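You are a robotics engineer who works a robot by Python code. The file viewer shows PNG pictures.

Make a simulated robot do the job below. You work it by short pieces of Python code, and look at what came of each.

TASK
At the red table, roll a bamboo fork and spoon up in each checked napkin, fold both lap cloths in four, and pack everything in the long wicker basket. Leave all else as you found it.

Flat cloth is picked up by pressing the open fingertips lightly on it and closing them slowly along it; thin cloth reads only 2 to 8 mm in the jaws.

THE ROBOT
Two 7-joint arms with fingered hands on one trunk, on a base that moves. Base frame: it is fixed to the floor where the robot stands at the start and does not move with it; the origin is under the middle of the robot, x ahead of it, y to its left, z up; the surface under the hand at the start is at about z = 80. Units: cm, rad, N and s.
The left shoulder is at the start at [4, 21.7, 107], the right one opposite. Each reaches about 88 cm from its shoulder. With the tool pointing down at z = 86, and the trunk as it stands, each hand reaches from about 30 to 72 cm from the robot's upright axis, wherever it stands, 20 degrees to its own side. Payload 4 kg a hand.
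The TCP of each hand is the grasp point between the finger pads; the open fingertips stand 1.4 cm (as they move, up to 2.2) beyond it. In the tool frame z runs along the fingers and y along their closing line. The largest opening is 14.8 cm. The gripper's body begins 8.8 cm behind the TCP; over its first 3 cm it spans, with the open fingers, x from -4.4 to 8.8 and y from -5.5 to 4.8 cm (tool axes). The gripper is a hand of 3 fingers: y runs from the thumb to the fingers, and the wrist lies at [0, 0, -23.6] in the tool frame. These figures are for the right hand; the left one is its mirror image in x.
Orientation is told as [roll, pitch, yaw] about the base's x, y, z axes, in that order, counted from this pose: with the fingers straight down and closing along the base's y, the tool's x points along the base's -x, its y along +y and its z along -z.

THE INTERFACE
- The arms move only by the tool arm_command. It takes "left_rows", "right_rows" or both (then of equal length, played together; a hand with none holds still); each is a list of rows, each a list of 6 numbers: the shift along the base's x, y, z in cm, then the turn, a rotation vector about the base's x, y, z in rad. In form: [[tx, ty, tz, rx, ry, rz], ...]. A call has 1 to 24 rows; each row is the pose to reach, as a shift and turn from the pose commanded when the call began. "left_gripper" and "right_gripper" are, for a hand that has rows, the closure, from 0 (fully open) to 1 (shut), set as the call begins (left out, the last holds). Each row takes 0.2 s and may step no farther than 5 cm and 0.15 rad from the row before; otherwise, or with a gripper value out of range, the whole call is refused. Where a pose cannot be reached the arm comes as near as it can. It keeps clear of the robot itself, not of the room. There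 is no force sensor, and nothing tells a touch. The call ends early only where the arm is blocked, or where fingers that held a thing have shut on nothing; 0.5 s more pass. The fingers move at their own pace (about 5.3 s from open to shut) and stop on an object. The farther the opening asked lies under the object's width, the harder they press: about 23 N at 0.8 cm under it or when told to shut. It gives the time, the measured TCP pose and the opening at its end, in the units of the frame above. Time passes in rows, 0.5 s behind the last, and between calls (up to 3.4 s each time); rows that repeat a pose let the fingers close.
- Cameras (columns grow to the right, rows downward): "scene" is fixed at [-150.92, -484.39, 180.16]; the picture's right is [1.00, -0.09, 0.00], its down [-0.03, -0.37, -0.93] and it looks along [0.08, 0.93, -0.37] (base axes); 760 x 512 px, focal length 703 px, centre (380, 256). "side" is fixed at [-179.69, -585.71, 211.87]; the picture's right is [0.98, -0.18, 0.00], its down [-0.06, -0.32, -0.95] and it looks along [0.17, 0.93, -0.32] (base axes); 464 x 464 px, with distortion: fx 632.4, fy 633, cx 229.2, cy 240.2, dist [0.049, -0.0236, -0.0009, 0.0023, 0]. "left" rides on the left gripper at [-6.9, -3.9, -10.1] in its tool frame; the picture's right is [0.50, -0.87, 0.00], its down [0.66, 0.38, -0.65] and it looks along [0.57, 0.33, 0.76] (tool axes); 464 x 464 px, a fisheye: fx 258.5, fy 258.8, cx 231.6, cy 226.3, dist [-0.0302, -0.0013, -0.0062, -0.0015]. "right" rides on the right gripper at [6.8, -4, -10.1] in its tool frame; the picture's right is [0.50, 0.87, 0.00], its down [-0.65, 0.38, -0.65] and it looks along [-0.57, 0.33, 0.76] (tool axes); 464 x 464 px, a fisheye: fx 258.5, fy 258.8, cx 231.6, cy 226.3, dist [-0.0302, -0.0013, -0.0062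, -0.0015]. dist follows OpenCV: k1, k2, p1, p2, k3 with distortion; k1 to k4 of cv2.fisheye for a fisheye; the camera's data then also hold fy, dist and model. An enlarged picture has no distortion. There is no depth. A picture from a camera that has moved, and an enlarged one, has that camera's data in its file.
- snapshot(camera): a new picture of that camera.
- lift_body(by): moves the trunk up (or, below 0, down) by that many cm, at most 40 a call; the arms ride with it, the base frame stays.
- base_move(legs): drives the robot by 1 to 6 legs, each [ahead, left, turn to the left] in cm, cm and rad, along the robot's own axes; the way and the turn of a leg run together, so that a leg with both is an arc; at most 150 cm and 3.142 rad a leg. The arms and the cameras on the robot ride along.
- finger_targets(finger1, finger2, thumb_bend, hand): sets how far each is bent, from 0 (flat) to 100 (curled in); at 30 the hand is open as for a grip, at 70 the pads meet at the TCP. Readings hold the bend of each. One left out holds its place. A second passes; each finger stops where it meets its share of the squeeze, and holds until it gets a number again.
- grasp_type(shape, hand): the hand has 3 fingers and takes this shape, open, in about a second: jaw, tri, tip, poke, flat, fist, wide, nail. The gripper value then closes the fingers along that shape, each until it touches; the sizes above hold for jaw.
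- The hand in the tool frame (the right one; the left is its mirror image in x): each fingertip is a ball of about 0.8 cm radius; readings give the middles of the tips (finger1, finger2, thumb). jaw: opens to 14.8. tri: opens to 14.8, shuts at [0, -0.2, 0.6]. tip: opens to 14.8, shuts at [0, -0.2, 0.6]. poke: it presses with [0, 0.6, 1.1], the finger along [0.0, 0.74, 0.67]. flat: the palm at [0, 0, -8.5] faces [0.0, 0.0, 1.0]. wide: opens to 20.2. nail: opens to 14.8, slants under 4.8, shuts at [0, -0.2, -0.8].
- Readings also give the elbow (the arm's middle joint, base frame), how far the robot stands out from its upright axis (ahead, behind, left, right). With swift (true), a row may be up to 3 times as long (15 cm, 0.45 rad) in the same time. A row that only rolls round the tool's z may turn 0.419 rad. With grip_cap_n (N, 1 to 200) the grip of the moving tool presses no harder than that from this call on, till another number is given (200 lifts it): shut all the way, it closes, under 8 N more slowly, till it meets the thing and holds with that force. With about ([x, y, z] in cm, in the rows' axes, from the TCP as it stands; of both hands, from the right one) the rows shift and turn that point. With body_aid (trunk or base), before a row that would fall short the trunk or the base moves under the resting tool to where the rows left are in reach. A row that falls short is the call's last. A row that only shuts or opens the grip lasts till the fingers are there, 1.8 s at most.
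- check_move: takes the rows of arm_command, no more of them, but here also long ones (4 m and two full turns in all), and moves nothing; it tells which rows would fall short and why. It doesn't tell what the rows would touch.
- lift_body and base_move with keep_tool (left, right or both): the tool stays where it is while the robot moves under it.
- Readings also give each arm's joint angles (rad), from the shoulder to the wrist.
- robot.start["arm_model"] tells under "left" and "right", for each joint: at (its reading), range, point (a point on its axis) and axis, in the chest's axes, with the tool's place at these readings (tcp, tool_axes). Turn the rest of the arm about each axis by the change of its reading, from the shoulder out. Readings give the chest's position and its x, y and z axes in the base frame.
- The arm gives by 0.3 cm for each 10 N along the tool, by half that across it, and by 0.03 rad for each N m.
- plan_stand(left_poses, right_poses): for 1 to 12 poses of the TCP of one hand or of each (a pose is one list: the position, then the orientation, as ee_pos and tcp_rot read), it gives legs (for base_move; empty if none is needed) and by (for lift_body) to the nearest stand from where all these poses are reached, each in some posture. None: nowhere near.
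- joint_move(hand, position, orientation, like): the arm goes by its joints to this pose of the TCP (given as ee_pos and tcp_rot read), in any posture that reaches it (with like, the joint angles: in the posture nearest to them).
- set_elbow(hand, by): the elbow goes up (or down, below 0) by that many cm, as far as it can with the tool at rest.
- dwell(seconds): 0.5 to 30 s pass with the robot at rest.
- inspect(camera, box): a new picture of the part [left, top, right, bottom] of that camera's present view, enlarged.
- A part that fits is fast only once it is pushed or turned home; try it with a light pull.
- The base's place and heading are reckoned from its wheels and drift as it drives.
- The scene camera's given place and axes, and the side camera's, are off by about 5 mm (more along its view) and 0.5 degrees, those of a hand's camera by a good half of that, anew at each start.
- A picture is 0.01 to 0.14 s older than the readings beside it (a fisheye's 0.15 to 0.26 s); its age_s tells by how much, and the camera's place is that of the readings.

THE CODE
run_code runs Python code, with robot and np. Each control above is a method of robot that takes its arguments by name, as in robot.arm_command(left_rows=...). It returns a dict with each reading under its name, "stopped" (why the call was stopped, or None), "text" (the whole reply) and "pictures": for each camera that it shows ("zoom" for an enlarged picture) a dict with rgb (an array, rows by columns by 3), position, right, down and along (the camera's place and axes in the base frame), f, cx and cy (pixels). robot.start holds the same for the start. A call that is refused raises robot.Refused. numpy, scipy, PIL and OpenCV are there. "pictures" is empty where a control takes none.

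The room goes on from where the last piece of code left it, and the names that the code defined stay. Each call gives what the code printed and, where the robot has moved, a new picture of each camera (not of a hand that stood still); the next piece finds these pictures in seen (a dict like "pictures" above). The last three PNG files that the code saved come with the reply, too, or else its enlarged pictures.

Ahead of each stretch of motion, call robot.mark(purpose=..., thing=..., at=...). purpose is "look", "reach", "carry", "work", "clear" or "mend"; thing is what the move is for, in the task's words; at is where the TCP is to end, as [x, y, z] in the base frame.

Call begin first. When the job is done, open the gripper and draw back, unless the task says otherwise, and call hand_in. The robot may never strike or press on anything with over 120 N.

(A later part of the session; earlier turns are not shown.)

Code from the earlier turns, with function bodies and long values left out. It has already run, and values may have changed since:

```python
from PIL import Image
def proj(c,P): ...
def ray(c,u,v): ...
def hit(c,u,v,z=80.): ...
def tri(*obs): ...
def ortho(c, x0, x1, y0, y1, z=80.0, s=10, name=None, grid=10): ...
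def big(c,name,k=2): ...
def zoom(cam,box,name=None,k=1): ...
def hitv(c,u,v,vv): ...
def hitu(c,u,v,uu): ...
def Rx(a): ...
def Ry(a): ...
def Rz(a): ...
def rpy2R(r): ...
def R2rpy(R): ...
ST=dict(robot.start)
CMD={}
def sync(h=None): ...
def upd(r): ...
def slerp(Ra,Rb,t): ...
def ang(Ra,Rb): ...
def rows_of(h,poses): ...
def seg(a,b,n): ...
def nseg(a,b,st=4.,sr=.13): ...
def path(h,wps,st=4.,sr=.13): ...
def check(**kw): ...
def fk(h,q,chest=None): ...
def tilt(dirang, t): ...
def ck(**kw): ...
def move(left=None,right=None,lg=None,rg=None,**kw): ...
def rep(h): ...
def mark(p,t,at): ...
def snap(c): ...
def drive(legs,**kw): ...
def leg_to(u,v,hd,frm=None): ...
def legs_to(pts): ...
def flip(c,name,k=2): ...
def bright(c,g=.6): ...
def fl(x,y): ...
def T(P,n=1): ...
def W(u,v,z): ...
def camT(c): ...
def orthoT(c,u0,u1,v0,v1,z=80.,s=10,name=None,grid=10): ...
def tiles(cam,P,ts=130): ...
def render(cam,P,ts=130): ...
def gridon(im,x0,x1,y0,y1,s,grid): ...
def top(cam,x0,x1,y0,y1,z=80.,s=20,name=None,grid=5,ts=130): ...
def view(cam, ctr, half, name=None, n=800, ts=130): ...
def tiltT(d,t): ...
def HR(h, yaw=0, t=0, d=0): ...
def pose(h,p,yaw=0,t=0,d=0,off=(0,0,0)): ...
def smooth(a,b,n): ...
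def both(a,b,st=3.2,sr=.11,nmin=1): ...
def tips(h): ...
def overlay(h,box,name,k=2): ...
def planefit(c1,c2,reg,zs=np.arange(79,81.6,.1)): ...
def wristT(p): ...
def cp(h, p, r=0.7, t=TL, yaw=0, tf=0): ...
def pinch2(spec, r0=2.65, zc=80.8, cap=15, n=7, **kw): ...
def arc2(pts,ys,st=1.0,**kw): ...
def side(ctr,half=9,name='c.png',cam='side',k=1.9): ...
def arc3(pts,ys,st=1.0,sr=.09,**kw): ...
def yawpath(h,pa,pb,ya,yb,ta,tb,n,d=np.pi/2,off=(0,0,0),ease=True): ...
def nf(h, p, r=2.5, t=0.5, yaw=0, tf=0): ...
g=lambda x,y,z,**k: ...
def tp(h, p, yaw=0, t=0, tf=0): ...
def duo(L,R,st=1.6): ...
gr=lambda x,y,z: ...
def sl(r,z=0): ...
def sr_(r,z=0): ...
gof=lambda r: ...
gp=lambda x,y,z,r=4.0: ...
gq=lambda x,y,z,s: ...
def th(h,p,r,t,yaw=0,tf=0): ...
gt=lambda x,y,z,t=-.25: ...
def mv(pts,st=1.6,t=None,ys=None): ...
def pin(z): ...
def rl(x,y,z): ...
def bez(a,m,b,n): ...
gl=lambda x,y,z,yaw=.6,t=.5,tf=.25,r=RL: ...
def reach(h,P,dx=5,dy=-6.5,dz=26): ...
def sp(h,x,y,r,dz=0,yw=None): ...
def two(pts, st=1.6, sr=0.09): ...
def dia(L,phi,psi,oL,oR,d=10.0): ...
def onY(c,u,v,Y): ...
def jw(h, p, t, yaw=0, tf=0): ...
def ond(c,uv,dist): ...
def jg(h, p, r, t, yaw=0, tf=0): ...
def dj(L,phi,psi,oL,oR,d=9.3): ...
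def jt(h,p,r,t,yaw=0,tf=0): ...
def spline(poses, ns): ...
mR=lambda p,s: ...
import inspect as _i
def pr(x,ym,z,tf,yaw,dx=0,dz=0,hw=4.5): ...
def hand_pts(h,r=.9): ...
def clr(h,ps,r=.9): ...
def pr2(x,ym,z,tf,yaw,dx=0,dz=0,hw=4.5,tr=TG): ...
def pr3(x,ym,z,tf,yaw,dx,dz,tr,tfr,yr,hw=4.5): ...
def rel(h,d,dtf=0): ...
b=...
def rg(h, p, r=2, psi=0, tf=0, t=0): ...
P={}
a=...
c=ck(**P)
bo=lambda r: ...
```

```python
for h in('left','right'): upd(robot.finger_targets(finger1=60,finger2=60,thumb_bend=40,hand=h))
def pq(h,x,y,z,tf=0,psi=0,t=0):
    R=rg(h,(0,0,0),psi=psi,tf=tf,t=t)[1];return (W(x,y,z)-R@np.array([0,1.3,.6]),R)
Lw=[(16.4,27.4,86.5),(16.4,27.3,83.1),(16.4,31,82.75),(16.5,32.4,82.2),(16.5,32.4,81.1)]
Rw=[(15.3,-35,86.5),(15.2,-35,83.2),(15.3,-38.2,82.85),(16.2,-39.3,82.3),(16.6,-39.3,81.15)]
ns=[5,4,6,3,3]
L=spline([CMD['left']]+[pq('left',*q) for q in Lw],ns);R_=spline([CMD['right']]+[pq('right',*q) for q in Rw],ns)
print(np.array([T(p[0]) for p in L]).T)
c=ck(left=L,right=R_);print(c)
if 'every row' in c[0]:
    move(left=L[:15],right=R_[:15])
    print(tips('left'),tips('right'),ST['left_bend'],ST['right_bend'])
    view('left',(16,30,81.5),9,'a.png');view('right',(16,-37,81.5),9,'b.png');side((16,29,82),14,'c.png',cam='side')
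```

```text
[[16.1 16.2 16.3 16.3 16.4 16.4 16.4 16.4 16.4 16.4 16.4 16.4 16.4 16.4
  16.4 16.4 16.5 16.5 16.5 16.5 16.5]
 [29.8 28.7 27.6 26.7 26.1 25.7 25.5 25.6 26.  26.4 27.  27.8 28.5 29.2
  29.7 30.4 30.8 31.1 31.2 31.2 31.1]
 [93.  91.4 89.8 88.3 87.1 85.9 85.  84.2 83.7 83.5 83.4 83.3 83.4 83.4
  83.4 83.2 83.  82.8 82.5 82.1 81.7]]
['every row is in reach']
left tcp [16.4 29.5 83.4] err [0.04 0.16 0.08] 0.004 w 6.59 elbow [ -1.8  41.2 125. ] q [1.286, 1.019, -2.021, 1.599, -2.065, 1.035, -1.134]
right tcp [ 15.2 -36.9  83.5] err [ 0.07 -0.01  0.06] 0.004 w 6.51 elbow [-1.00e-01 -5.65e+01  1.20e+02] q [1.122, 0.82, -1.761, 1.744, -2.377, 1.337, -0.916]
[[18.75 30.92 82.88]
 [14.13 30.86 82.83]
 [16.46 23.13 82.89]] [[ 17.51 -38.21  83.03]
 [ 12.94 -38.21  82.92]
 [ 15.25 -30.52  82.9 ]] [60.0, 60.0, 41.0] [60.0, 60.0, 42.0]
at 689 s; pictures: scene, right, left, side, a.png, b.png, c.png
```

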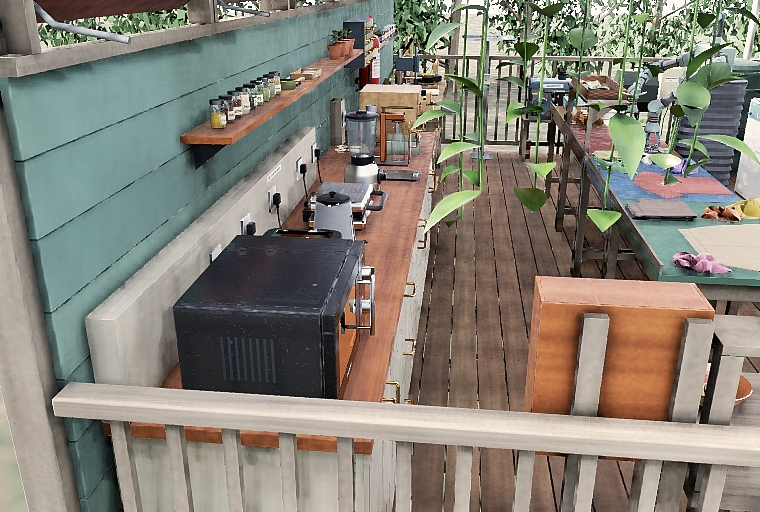

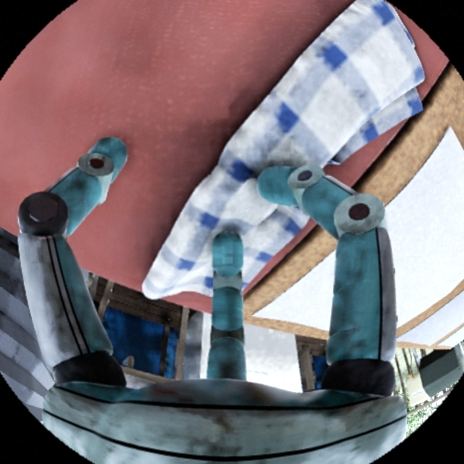

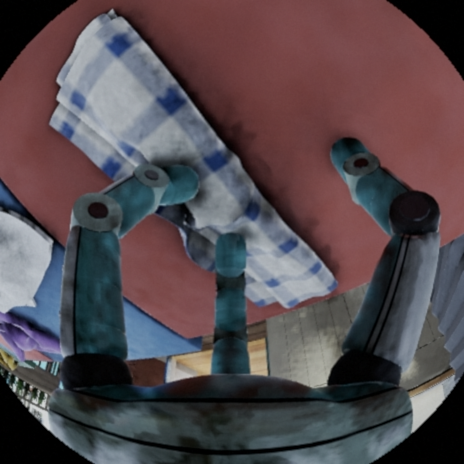

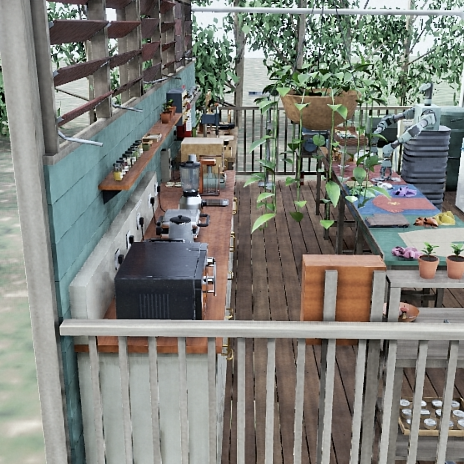

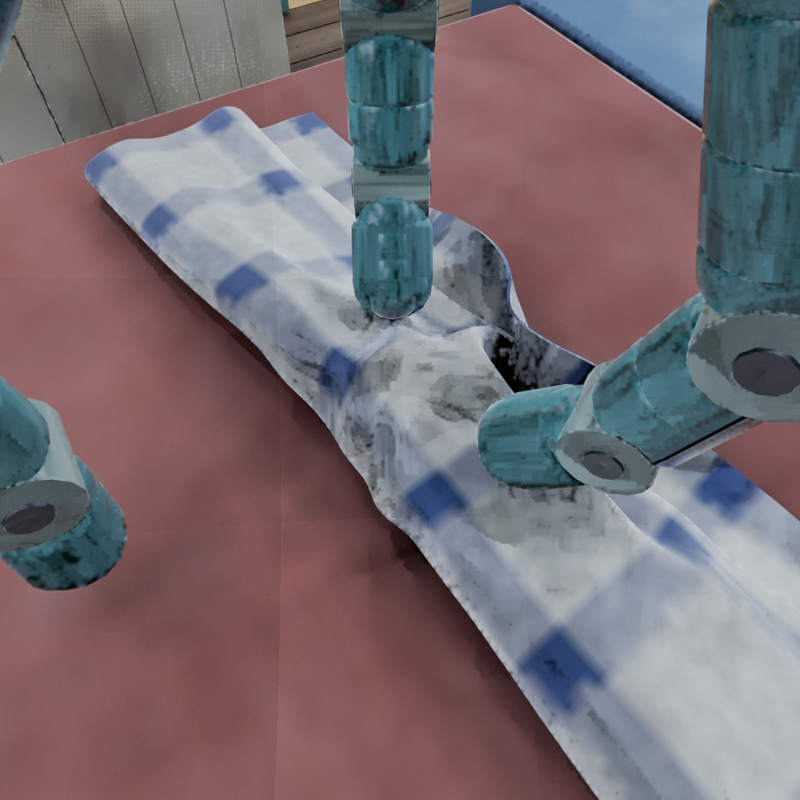

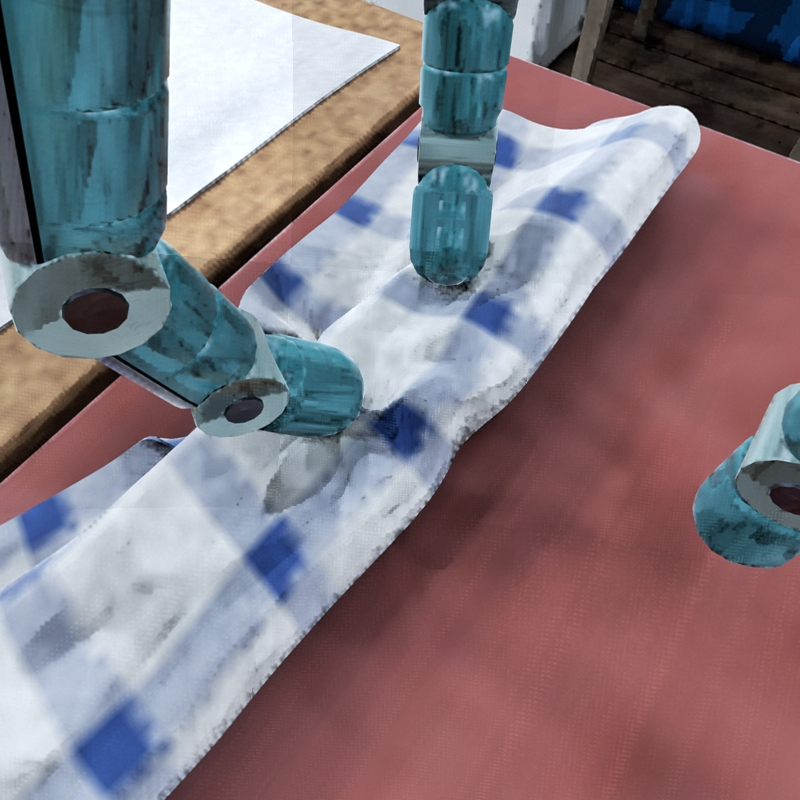

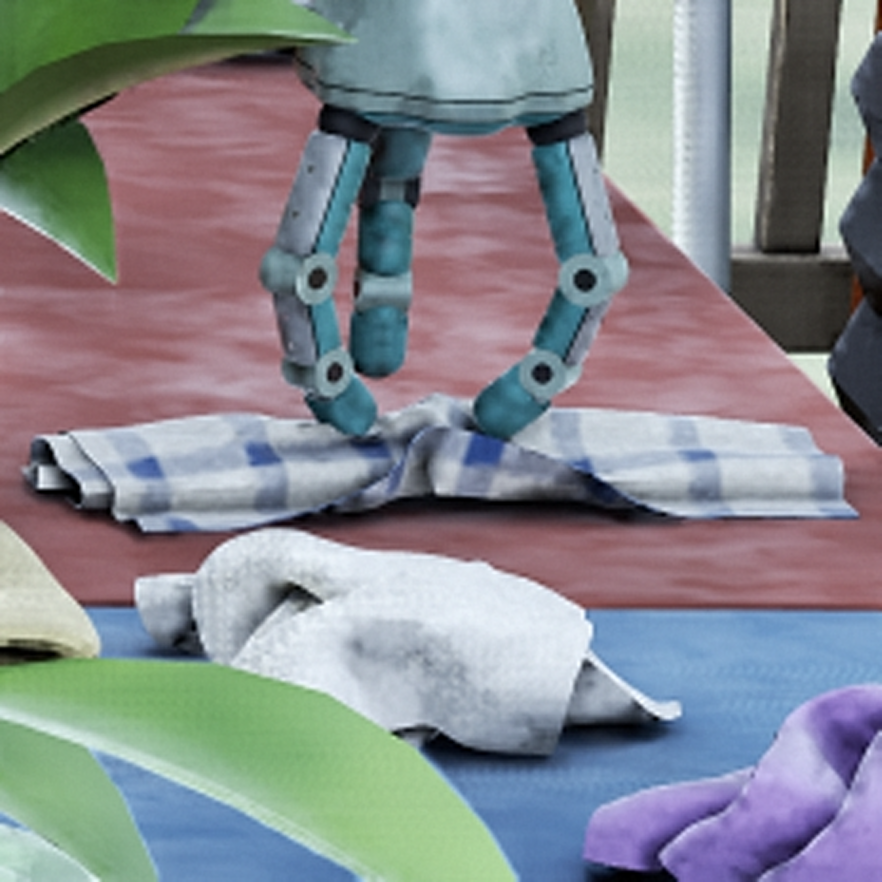

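```python
top('left',0,33,20,42,81.3,30,'a.png');top('right',0,33,-48,-26,81.3,30,'b.png');side((16,29,82),14,'c.png',cam='scene')
```

```text
at 689 s; pictures: a.png, b.png, c.png
```

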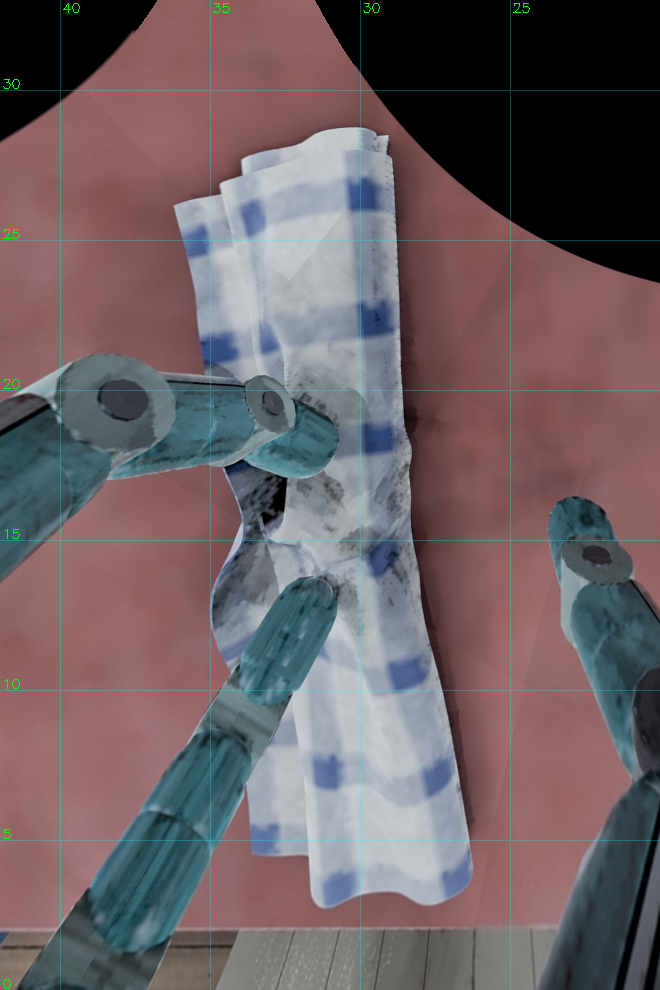

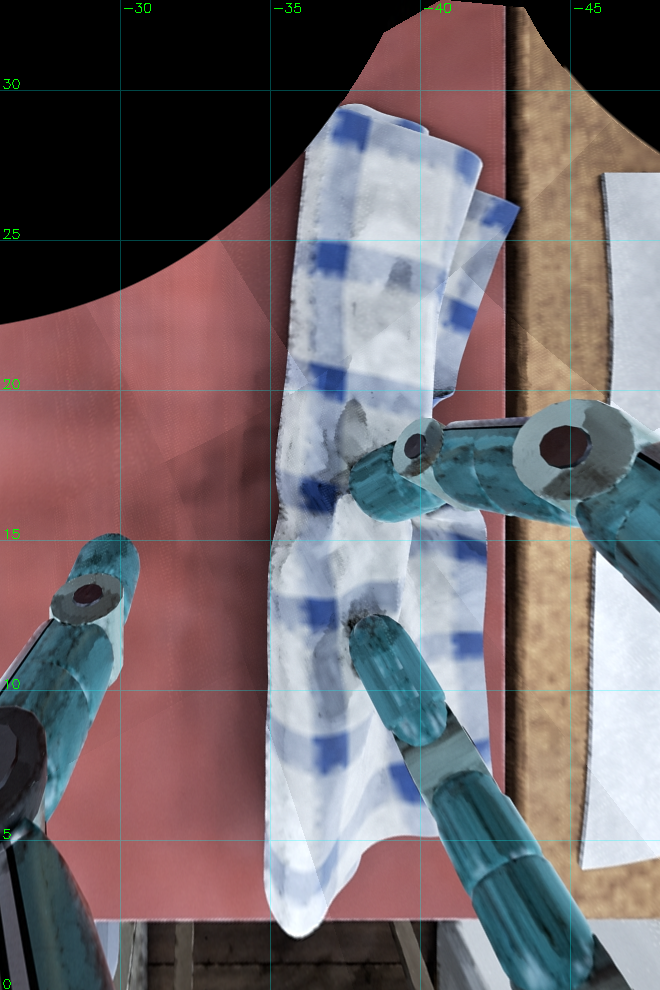

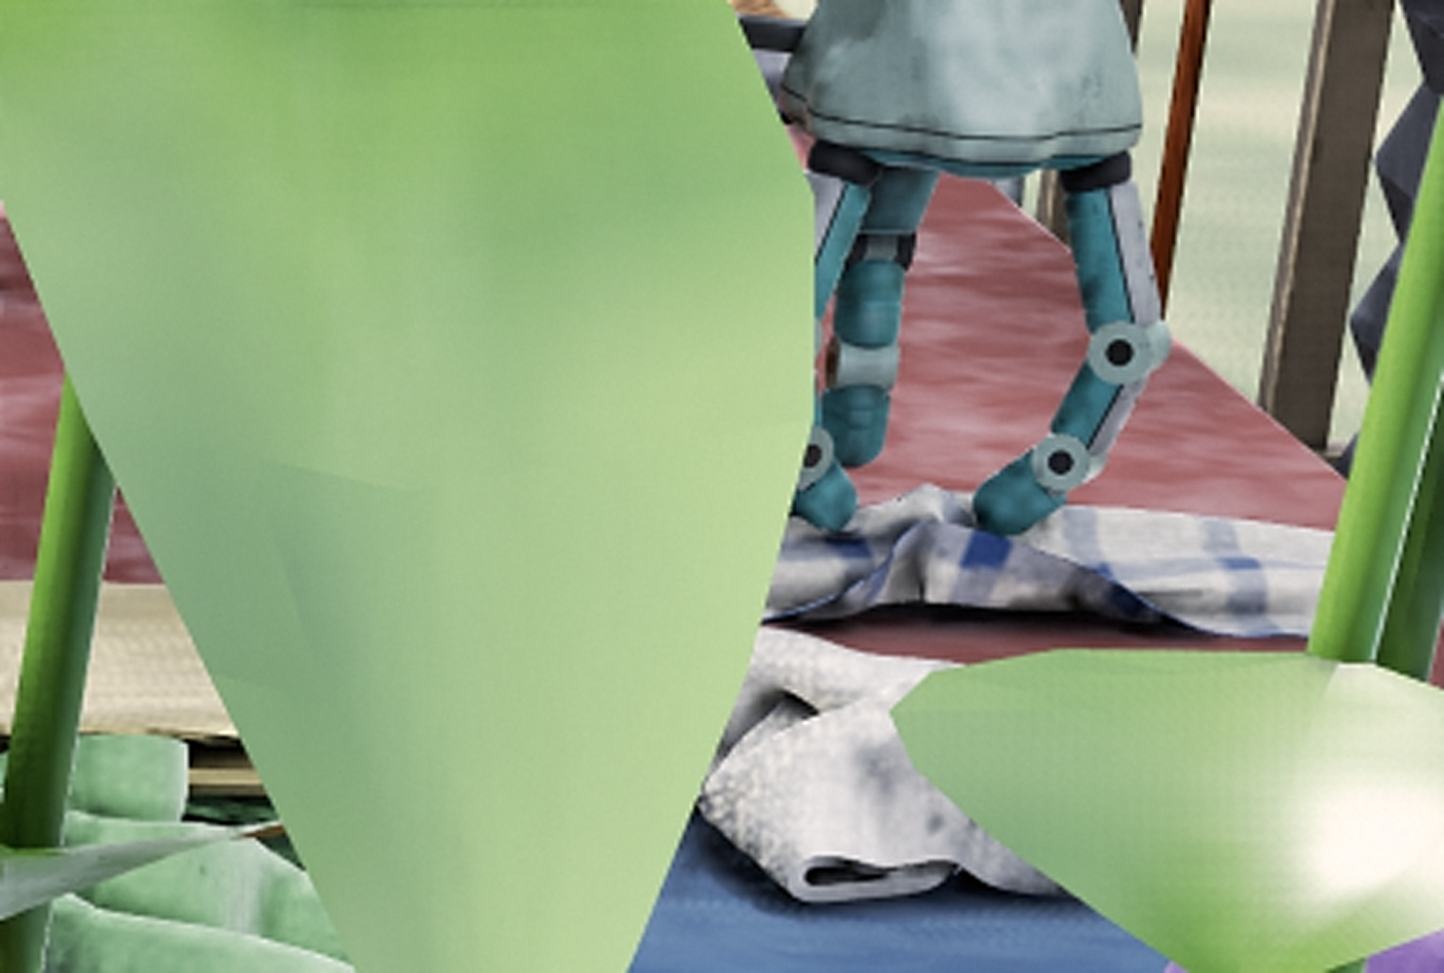

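```python
Lw=[(16.4,31.8,83.45),(16.5,33.2,83.1),(16.5,33.45,82.1),(16.5,33.35,81.1)]
Rw=[(15.7,-39.1,83.6),(16.4,-40.5,83.2),(16.6,-40.75,82.2),(16.6,-40.6,81.15)]
ns=[2,3,3,3]
L=spline([CMD['left']]+[pq('left',*q) for q in Lw],ns);R_=spline([CMD['right']]+[pq('right',*q) for q in Rw],ns)
move(left=L,right=R_)
print(tips('left'),tips('right'),ST['left_bend'],ST['right_bend'])
view('left',(16,31,81.5),9,'a.png');view('right',(16,-38,81.5),9,'b.png');side((16,29,82),14,'c.png',cam='side')
```

```text
left tcp [16.5 32.  81.8] err [0.04 0.09 0.07] 0.004 w 6.59 elbow [ -2.3  41.3 124.2] q [1.241, 1.023, -2.009, 1.508, -2.007, 0.984, -1.22]
right tcp [ 16.6 -39.4  81.8] err [0.03 0.09 0.03] 0.004 w 6.53 elbow [ -0.5 -56.6 119.5] q [1.096, 0.824, -1.752, 1.63, -2.325, 1.272, -1.007]
[[18.83 33.34 81.22]
 [14.21 33.28 81.17]
 [16.54 25.54 81.23]] [[ 18.87 -40.71  81.3 ]
 [ 14.3  -40.71  81.19]
 [ 16.61 -33.01  81.17]] [60.0, 60.0, 41.0] [60.0, 60.0, 42.0]
at 691 s; pictures: scene, right, left, side, a.png, b.png, c.png
```

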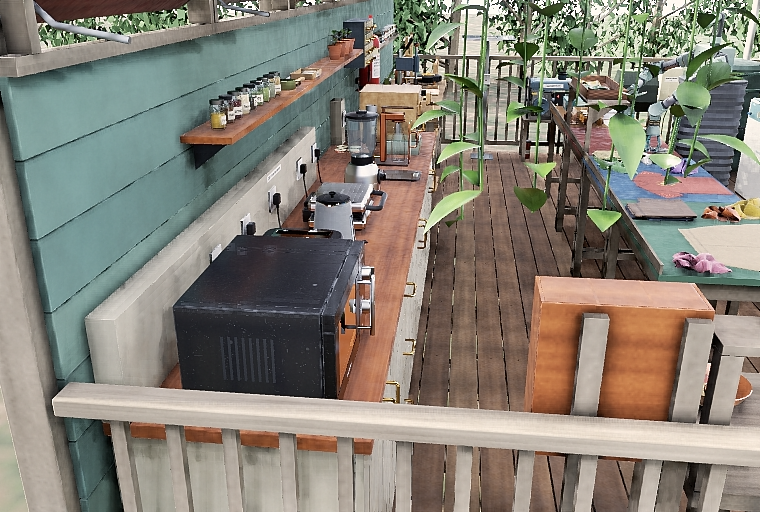

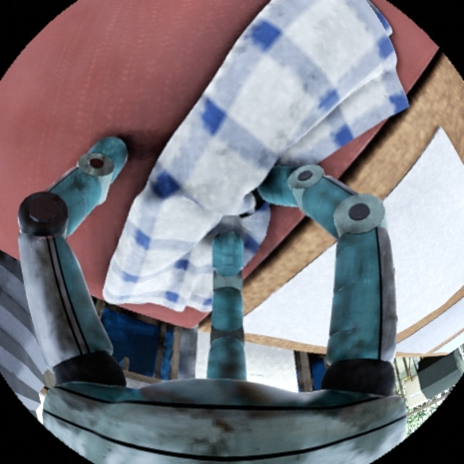

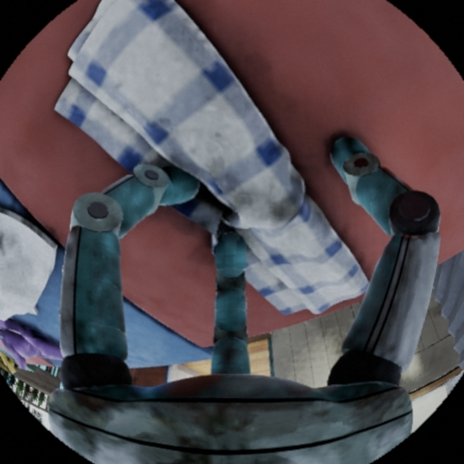

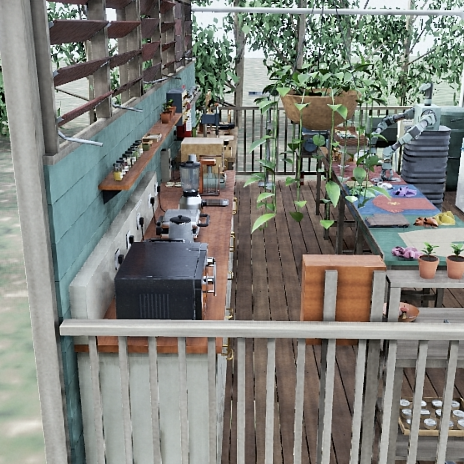

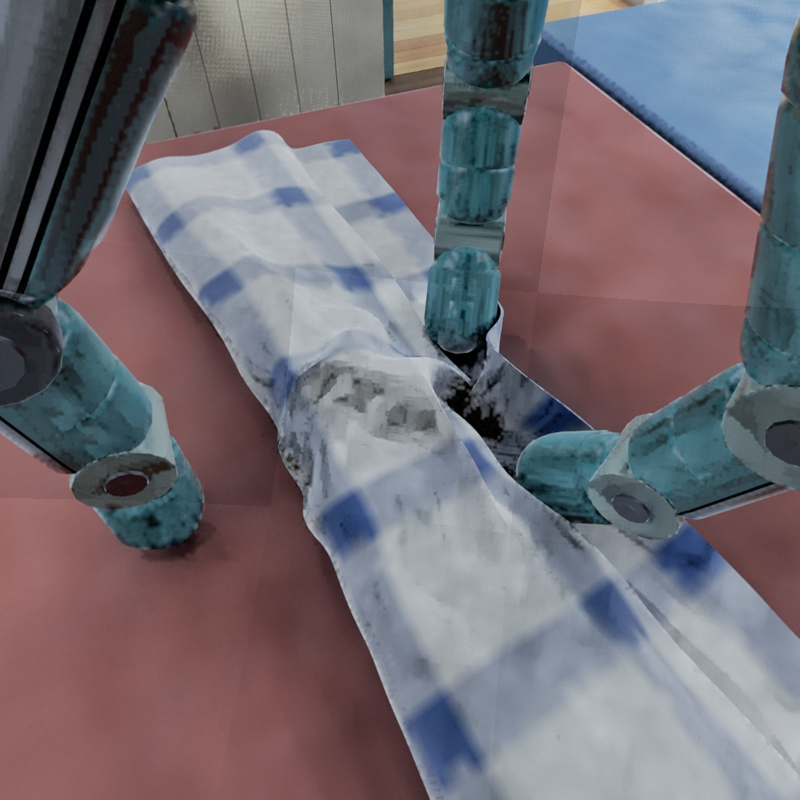

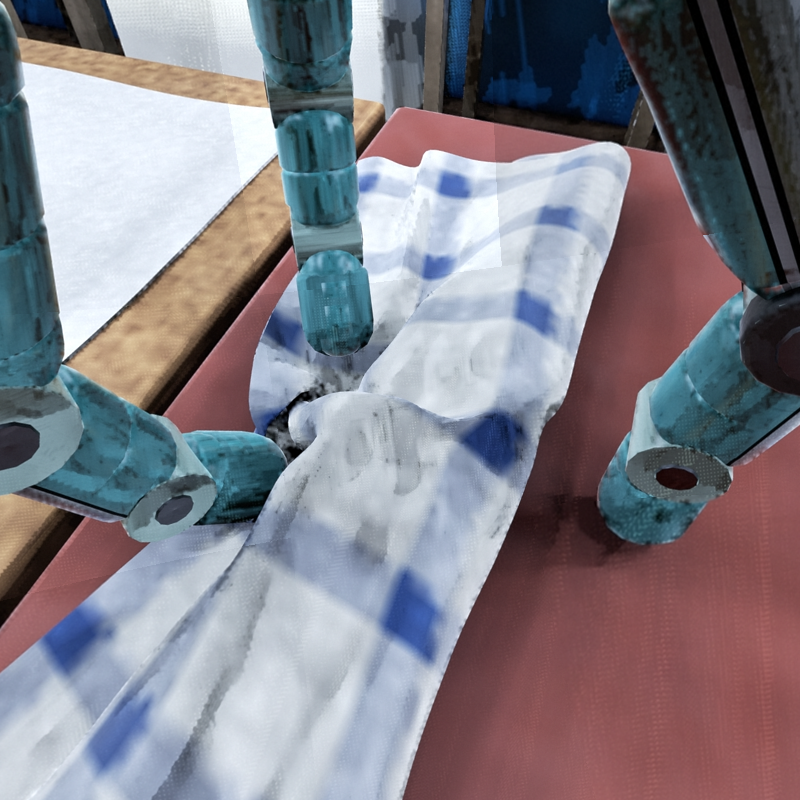

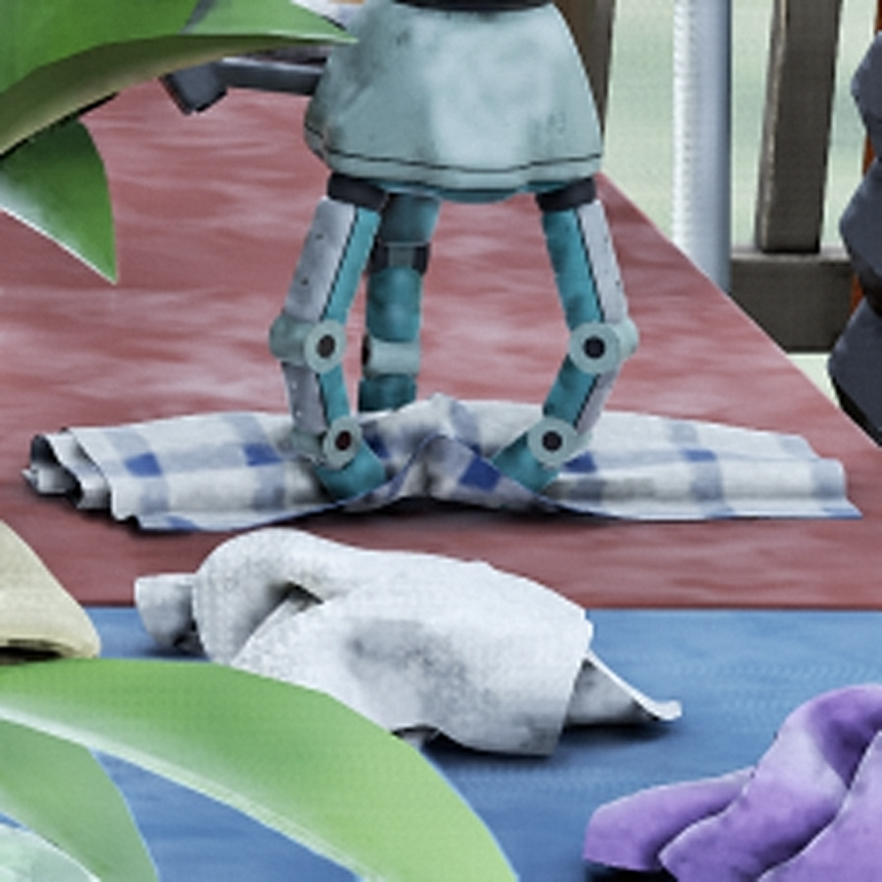

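```python
for h in('left','right'): upd(robot.finger_targets(thumb_bend=70,hand=h))
L=seg(CMD['left'],pq('left',16.5,33.3,80.92),3);R_=seg(CMD['right'],pq('right',16.6,-40.55,80.95),3)
move(left=L+[L[-1]]*9,right=R_+[R_[-1]]*9,grip_cap_n=12)
print(tips('left'),tips('right'),ST['left_bend'],ST['right_bend'])
view('left',(16,31,81.5),9,'a.png');view('right',(16,-38,81.5),9,'b.png');side((16,29,82),14,'c.png',cam='side')
```

```text
left tcp [16.5 31.8 81.7] err [0.06 0.15 0.21] 0.005 w 2.05 elbow [ -2.3  41.3 124.1] q [1.239, 1.021, -2.009, 1.508, -2.009, 0.984, -1.215]
right tcp [ 16.5 -39.3  81.6] err [0.08 0.06 0.09] 0.004 w 2.05 elbow [ -0.5 -56.6 119.4] q [1.093, 0.822, -1.752, 1.628, -2.327, 1.271, -1.004]
[[18.58 33.46 81.18]
 [14.24 33.63 81.08]
 [16.46 30.78 81.03]] [[ 18.66 -41.06  81.04]
 [ 14.39 -41.25  81.05]
 [ 16.49 -38.27  81.05]] [60.0, 59.0, 70.0] [59.0, 59.0, 69.0]
at 698 s; pictures: scene, right, left, side, a.png, b.png, c.png
```

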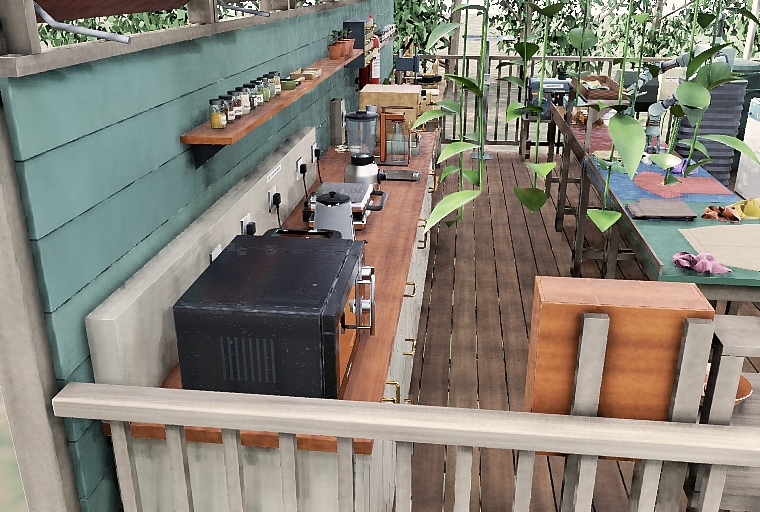

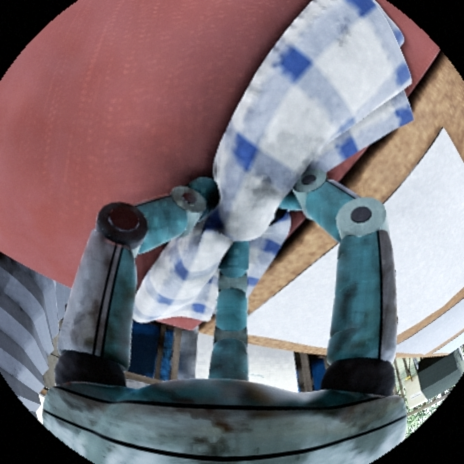

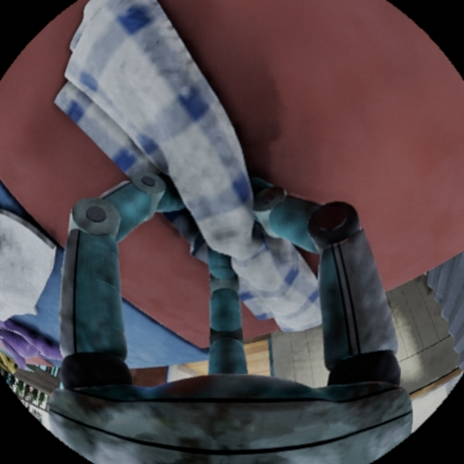

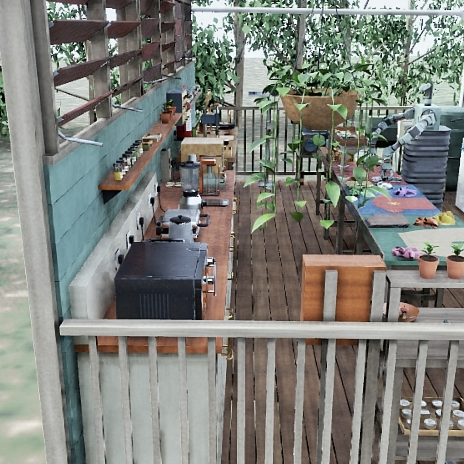

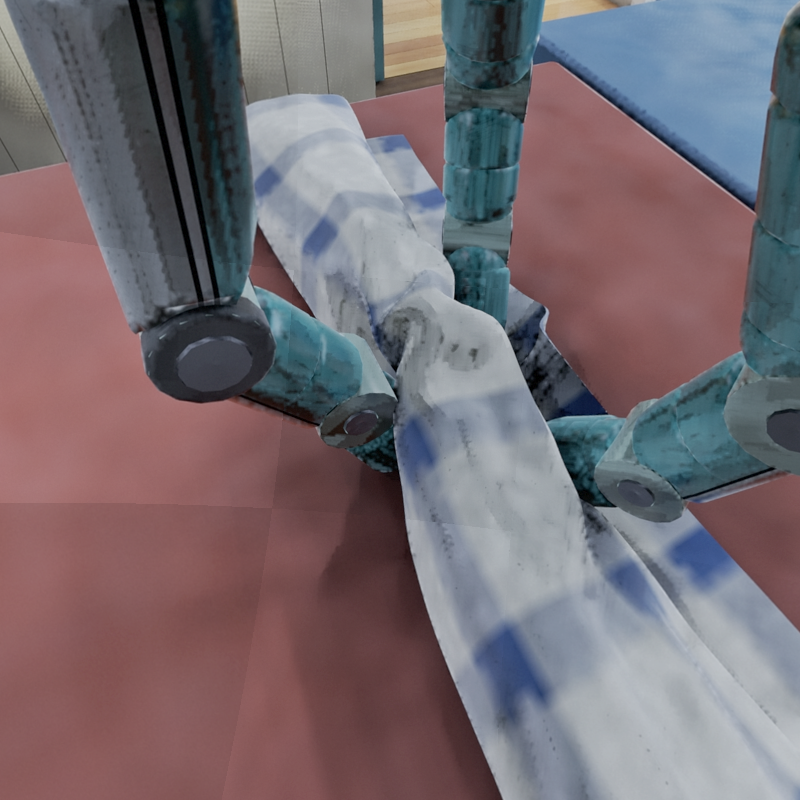

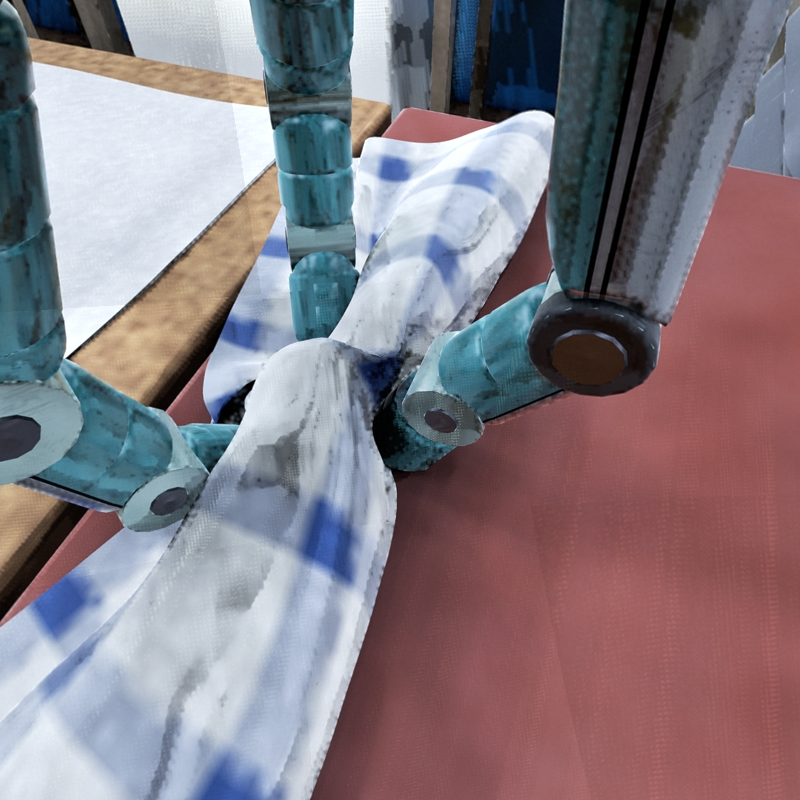

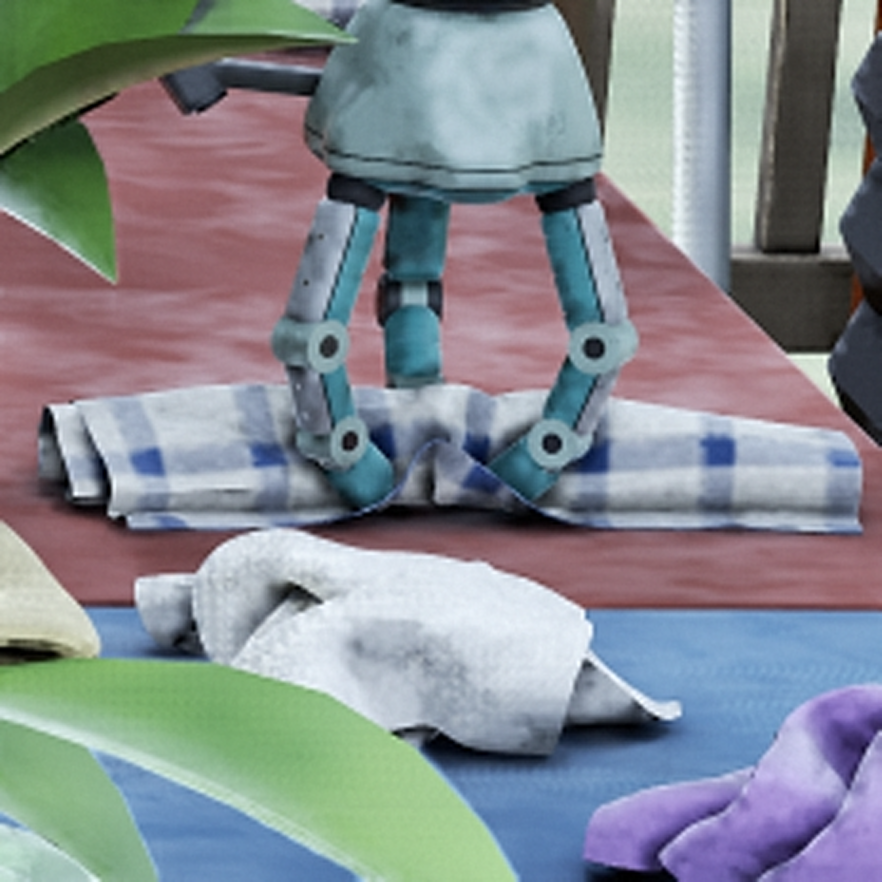

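```python
mark('carry','checked napkin rolls',W(52,21.5,114.5))
L=spline([CMD['left'],pq('left',16.5,33.2,83),pq('left',16.5,32,95)],[4,7]);R_=spline([CMD['right'],pq('right',16.6,-40.4,83),pq('right',16.6,-37.5,95)],[4,7])
move(left=L,right=R_)
print(tips('left'),tips('right'),ST['left_bend'],ST['right_bend'])
view('left',(16,31,94),13,'a.png');view('right',(16,-36,94),13,'b.png');side((16,31,92),16,'c.png',cam='side')
```

```text
left tcp [16.5 30.6 95.6] err [0.02 0.13 0.04] 0.005 w 1.89 elbow [ -5.3  44.2 130.9] q [1.56, 1.169, -1.995, 1.808, -2.068, 1.354, -1.269]
right tcp [ 16.6 -36.3  95.6] err [ 0.05  0.07 -0.  ] 0.004 w 2.08 elbow [  0.7 -58.2 126.7] q [1.37, 0.881, -1.731, 1.923, -2.276, 1.578, -0.974]
[[18.76 32.   95.04]
 [14.21 32.   95.05]
 [16.5  29.51 94.94]] [[ 18.77 -37.84  95.  ]
 [ 14.25 -37.93  94.96]
 [ 16.61 -35.13  94.83]] [60.0, 59.0, 70.0] [60.0, 59.0, 69.0]
at 702 s; pictures: scene, right, left, side, a.png, b.png, c.png
```

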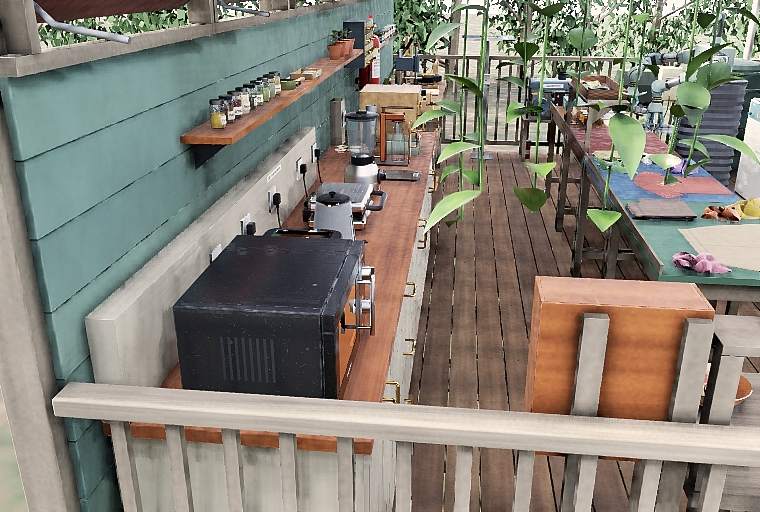

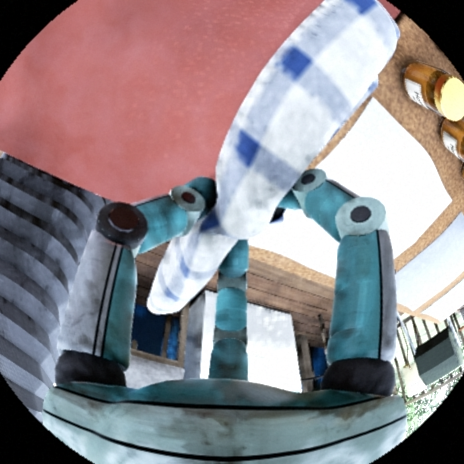

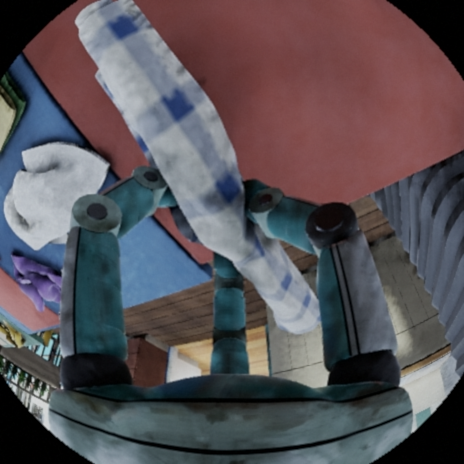

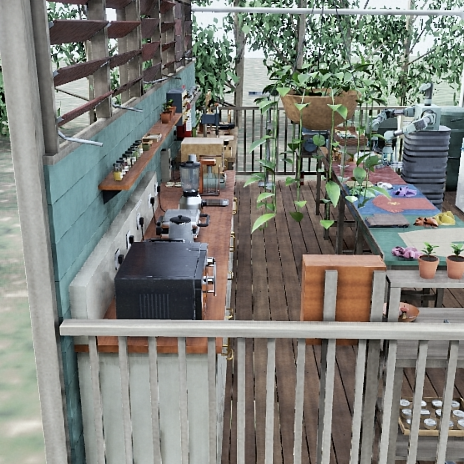

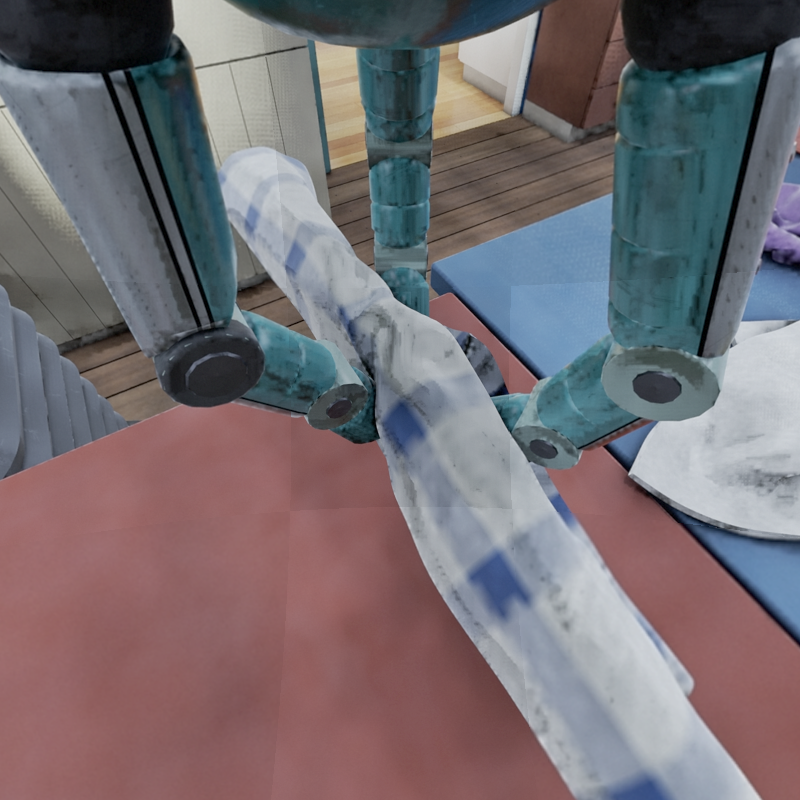

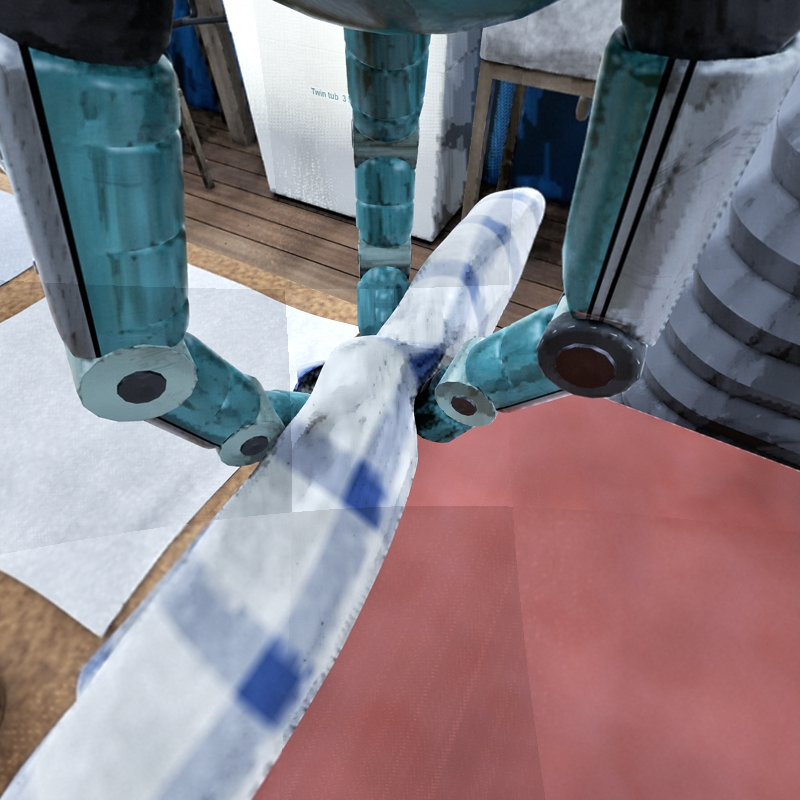

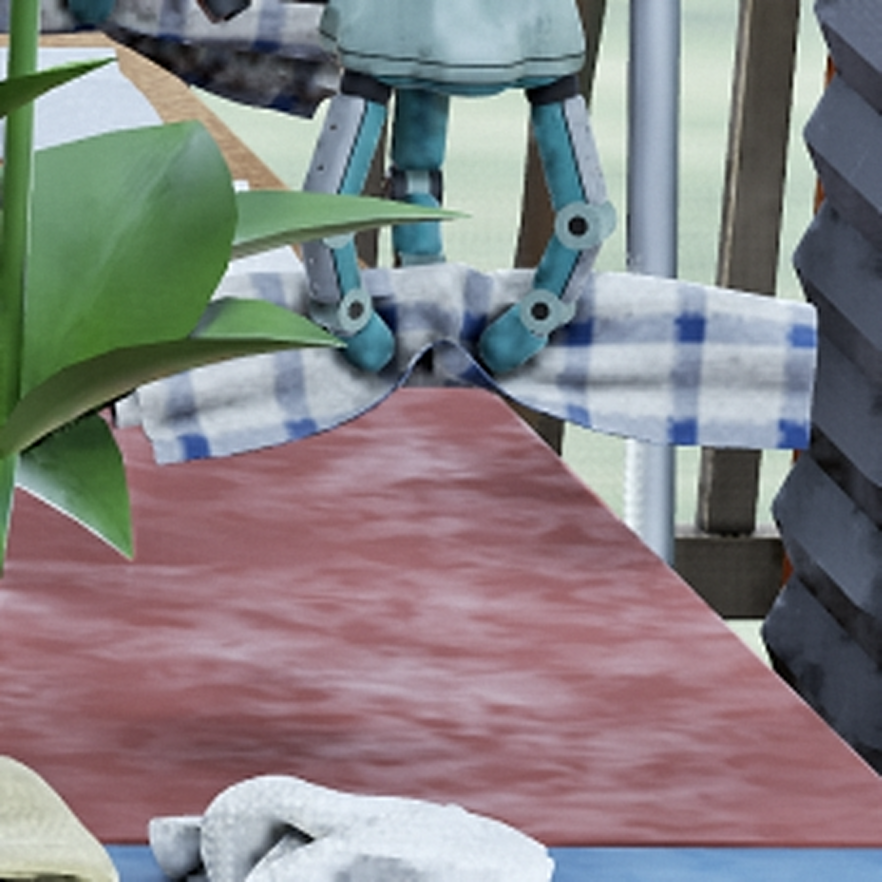

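```python
side((-15,15,45),55,'a.png',cam='side');side((-15,15,45),55,'b.png',cam='scene')
a=top('left',-45,15,-45,65,80,8,None,10);b=top('right',-45,15,-45,65,80,8,None,10)
Image.fromarray(np.vstack([np.array(a),np.array(b)])).save('c.png');print(ST['stands out'])
```

```text
Traceback (most recent call last):
  File "code227", line 1, in <module>
    side((-15,15,45),55,'a.png',cam='side');side((-15,15,45),55,'b.png',cam='scene')
    ~~~~^^^^^^^^^^^^^^^^^^^^^^^^^^^^^^^^^^^
  File "code42", line 5, in side
    s=max(s,12);return zoom(cam,[int(u-s),int(v-s),int(u+s)+1,int(v+s)+1],name,k)
                       ~~~~^^^^^^^^^^^^^^^^^^^^^^^^^^^^^^^^^^^^^^^^^^^^^^^^^^^^^^
  File "code4", line 3, in zoom
    r=robot.inspect(camera=cam,box=box);c=r['pictures']['zoom']
Refused: 471 is not a number from 0 to 464
at 702 s; pictures: none, as the robot has not moved
```

```python
zoom('side',[350,110,464,290],'a.png',1.3);zoom('scene',[620,110,760,300],'b.png',1.3)
a=top('left',-45,15,-45,65,80,8,None,10);b=top('right',-45,15,-45,65,80,8,None,10)
Image.fromarray(np.vstack([np.array(a),np.array(b)])).save('c.png');print(ST['stands out'])
```

```text
[54.0, 28.0, 62.0, 55.0]
at 702 s; pictures: a.png, b.png, c.png
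```

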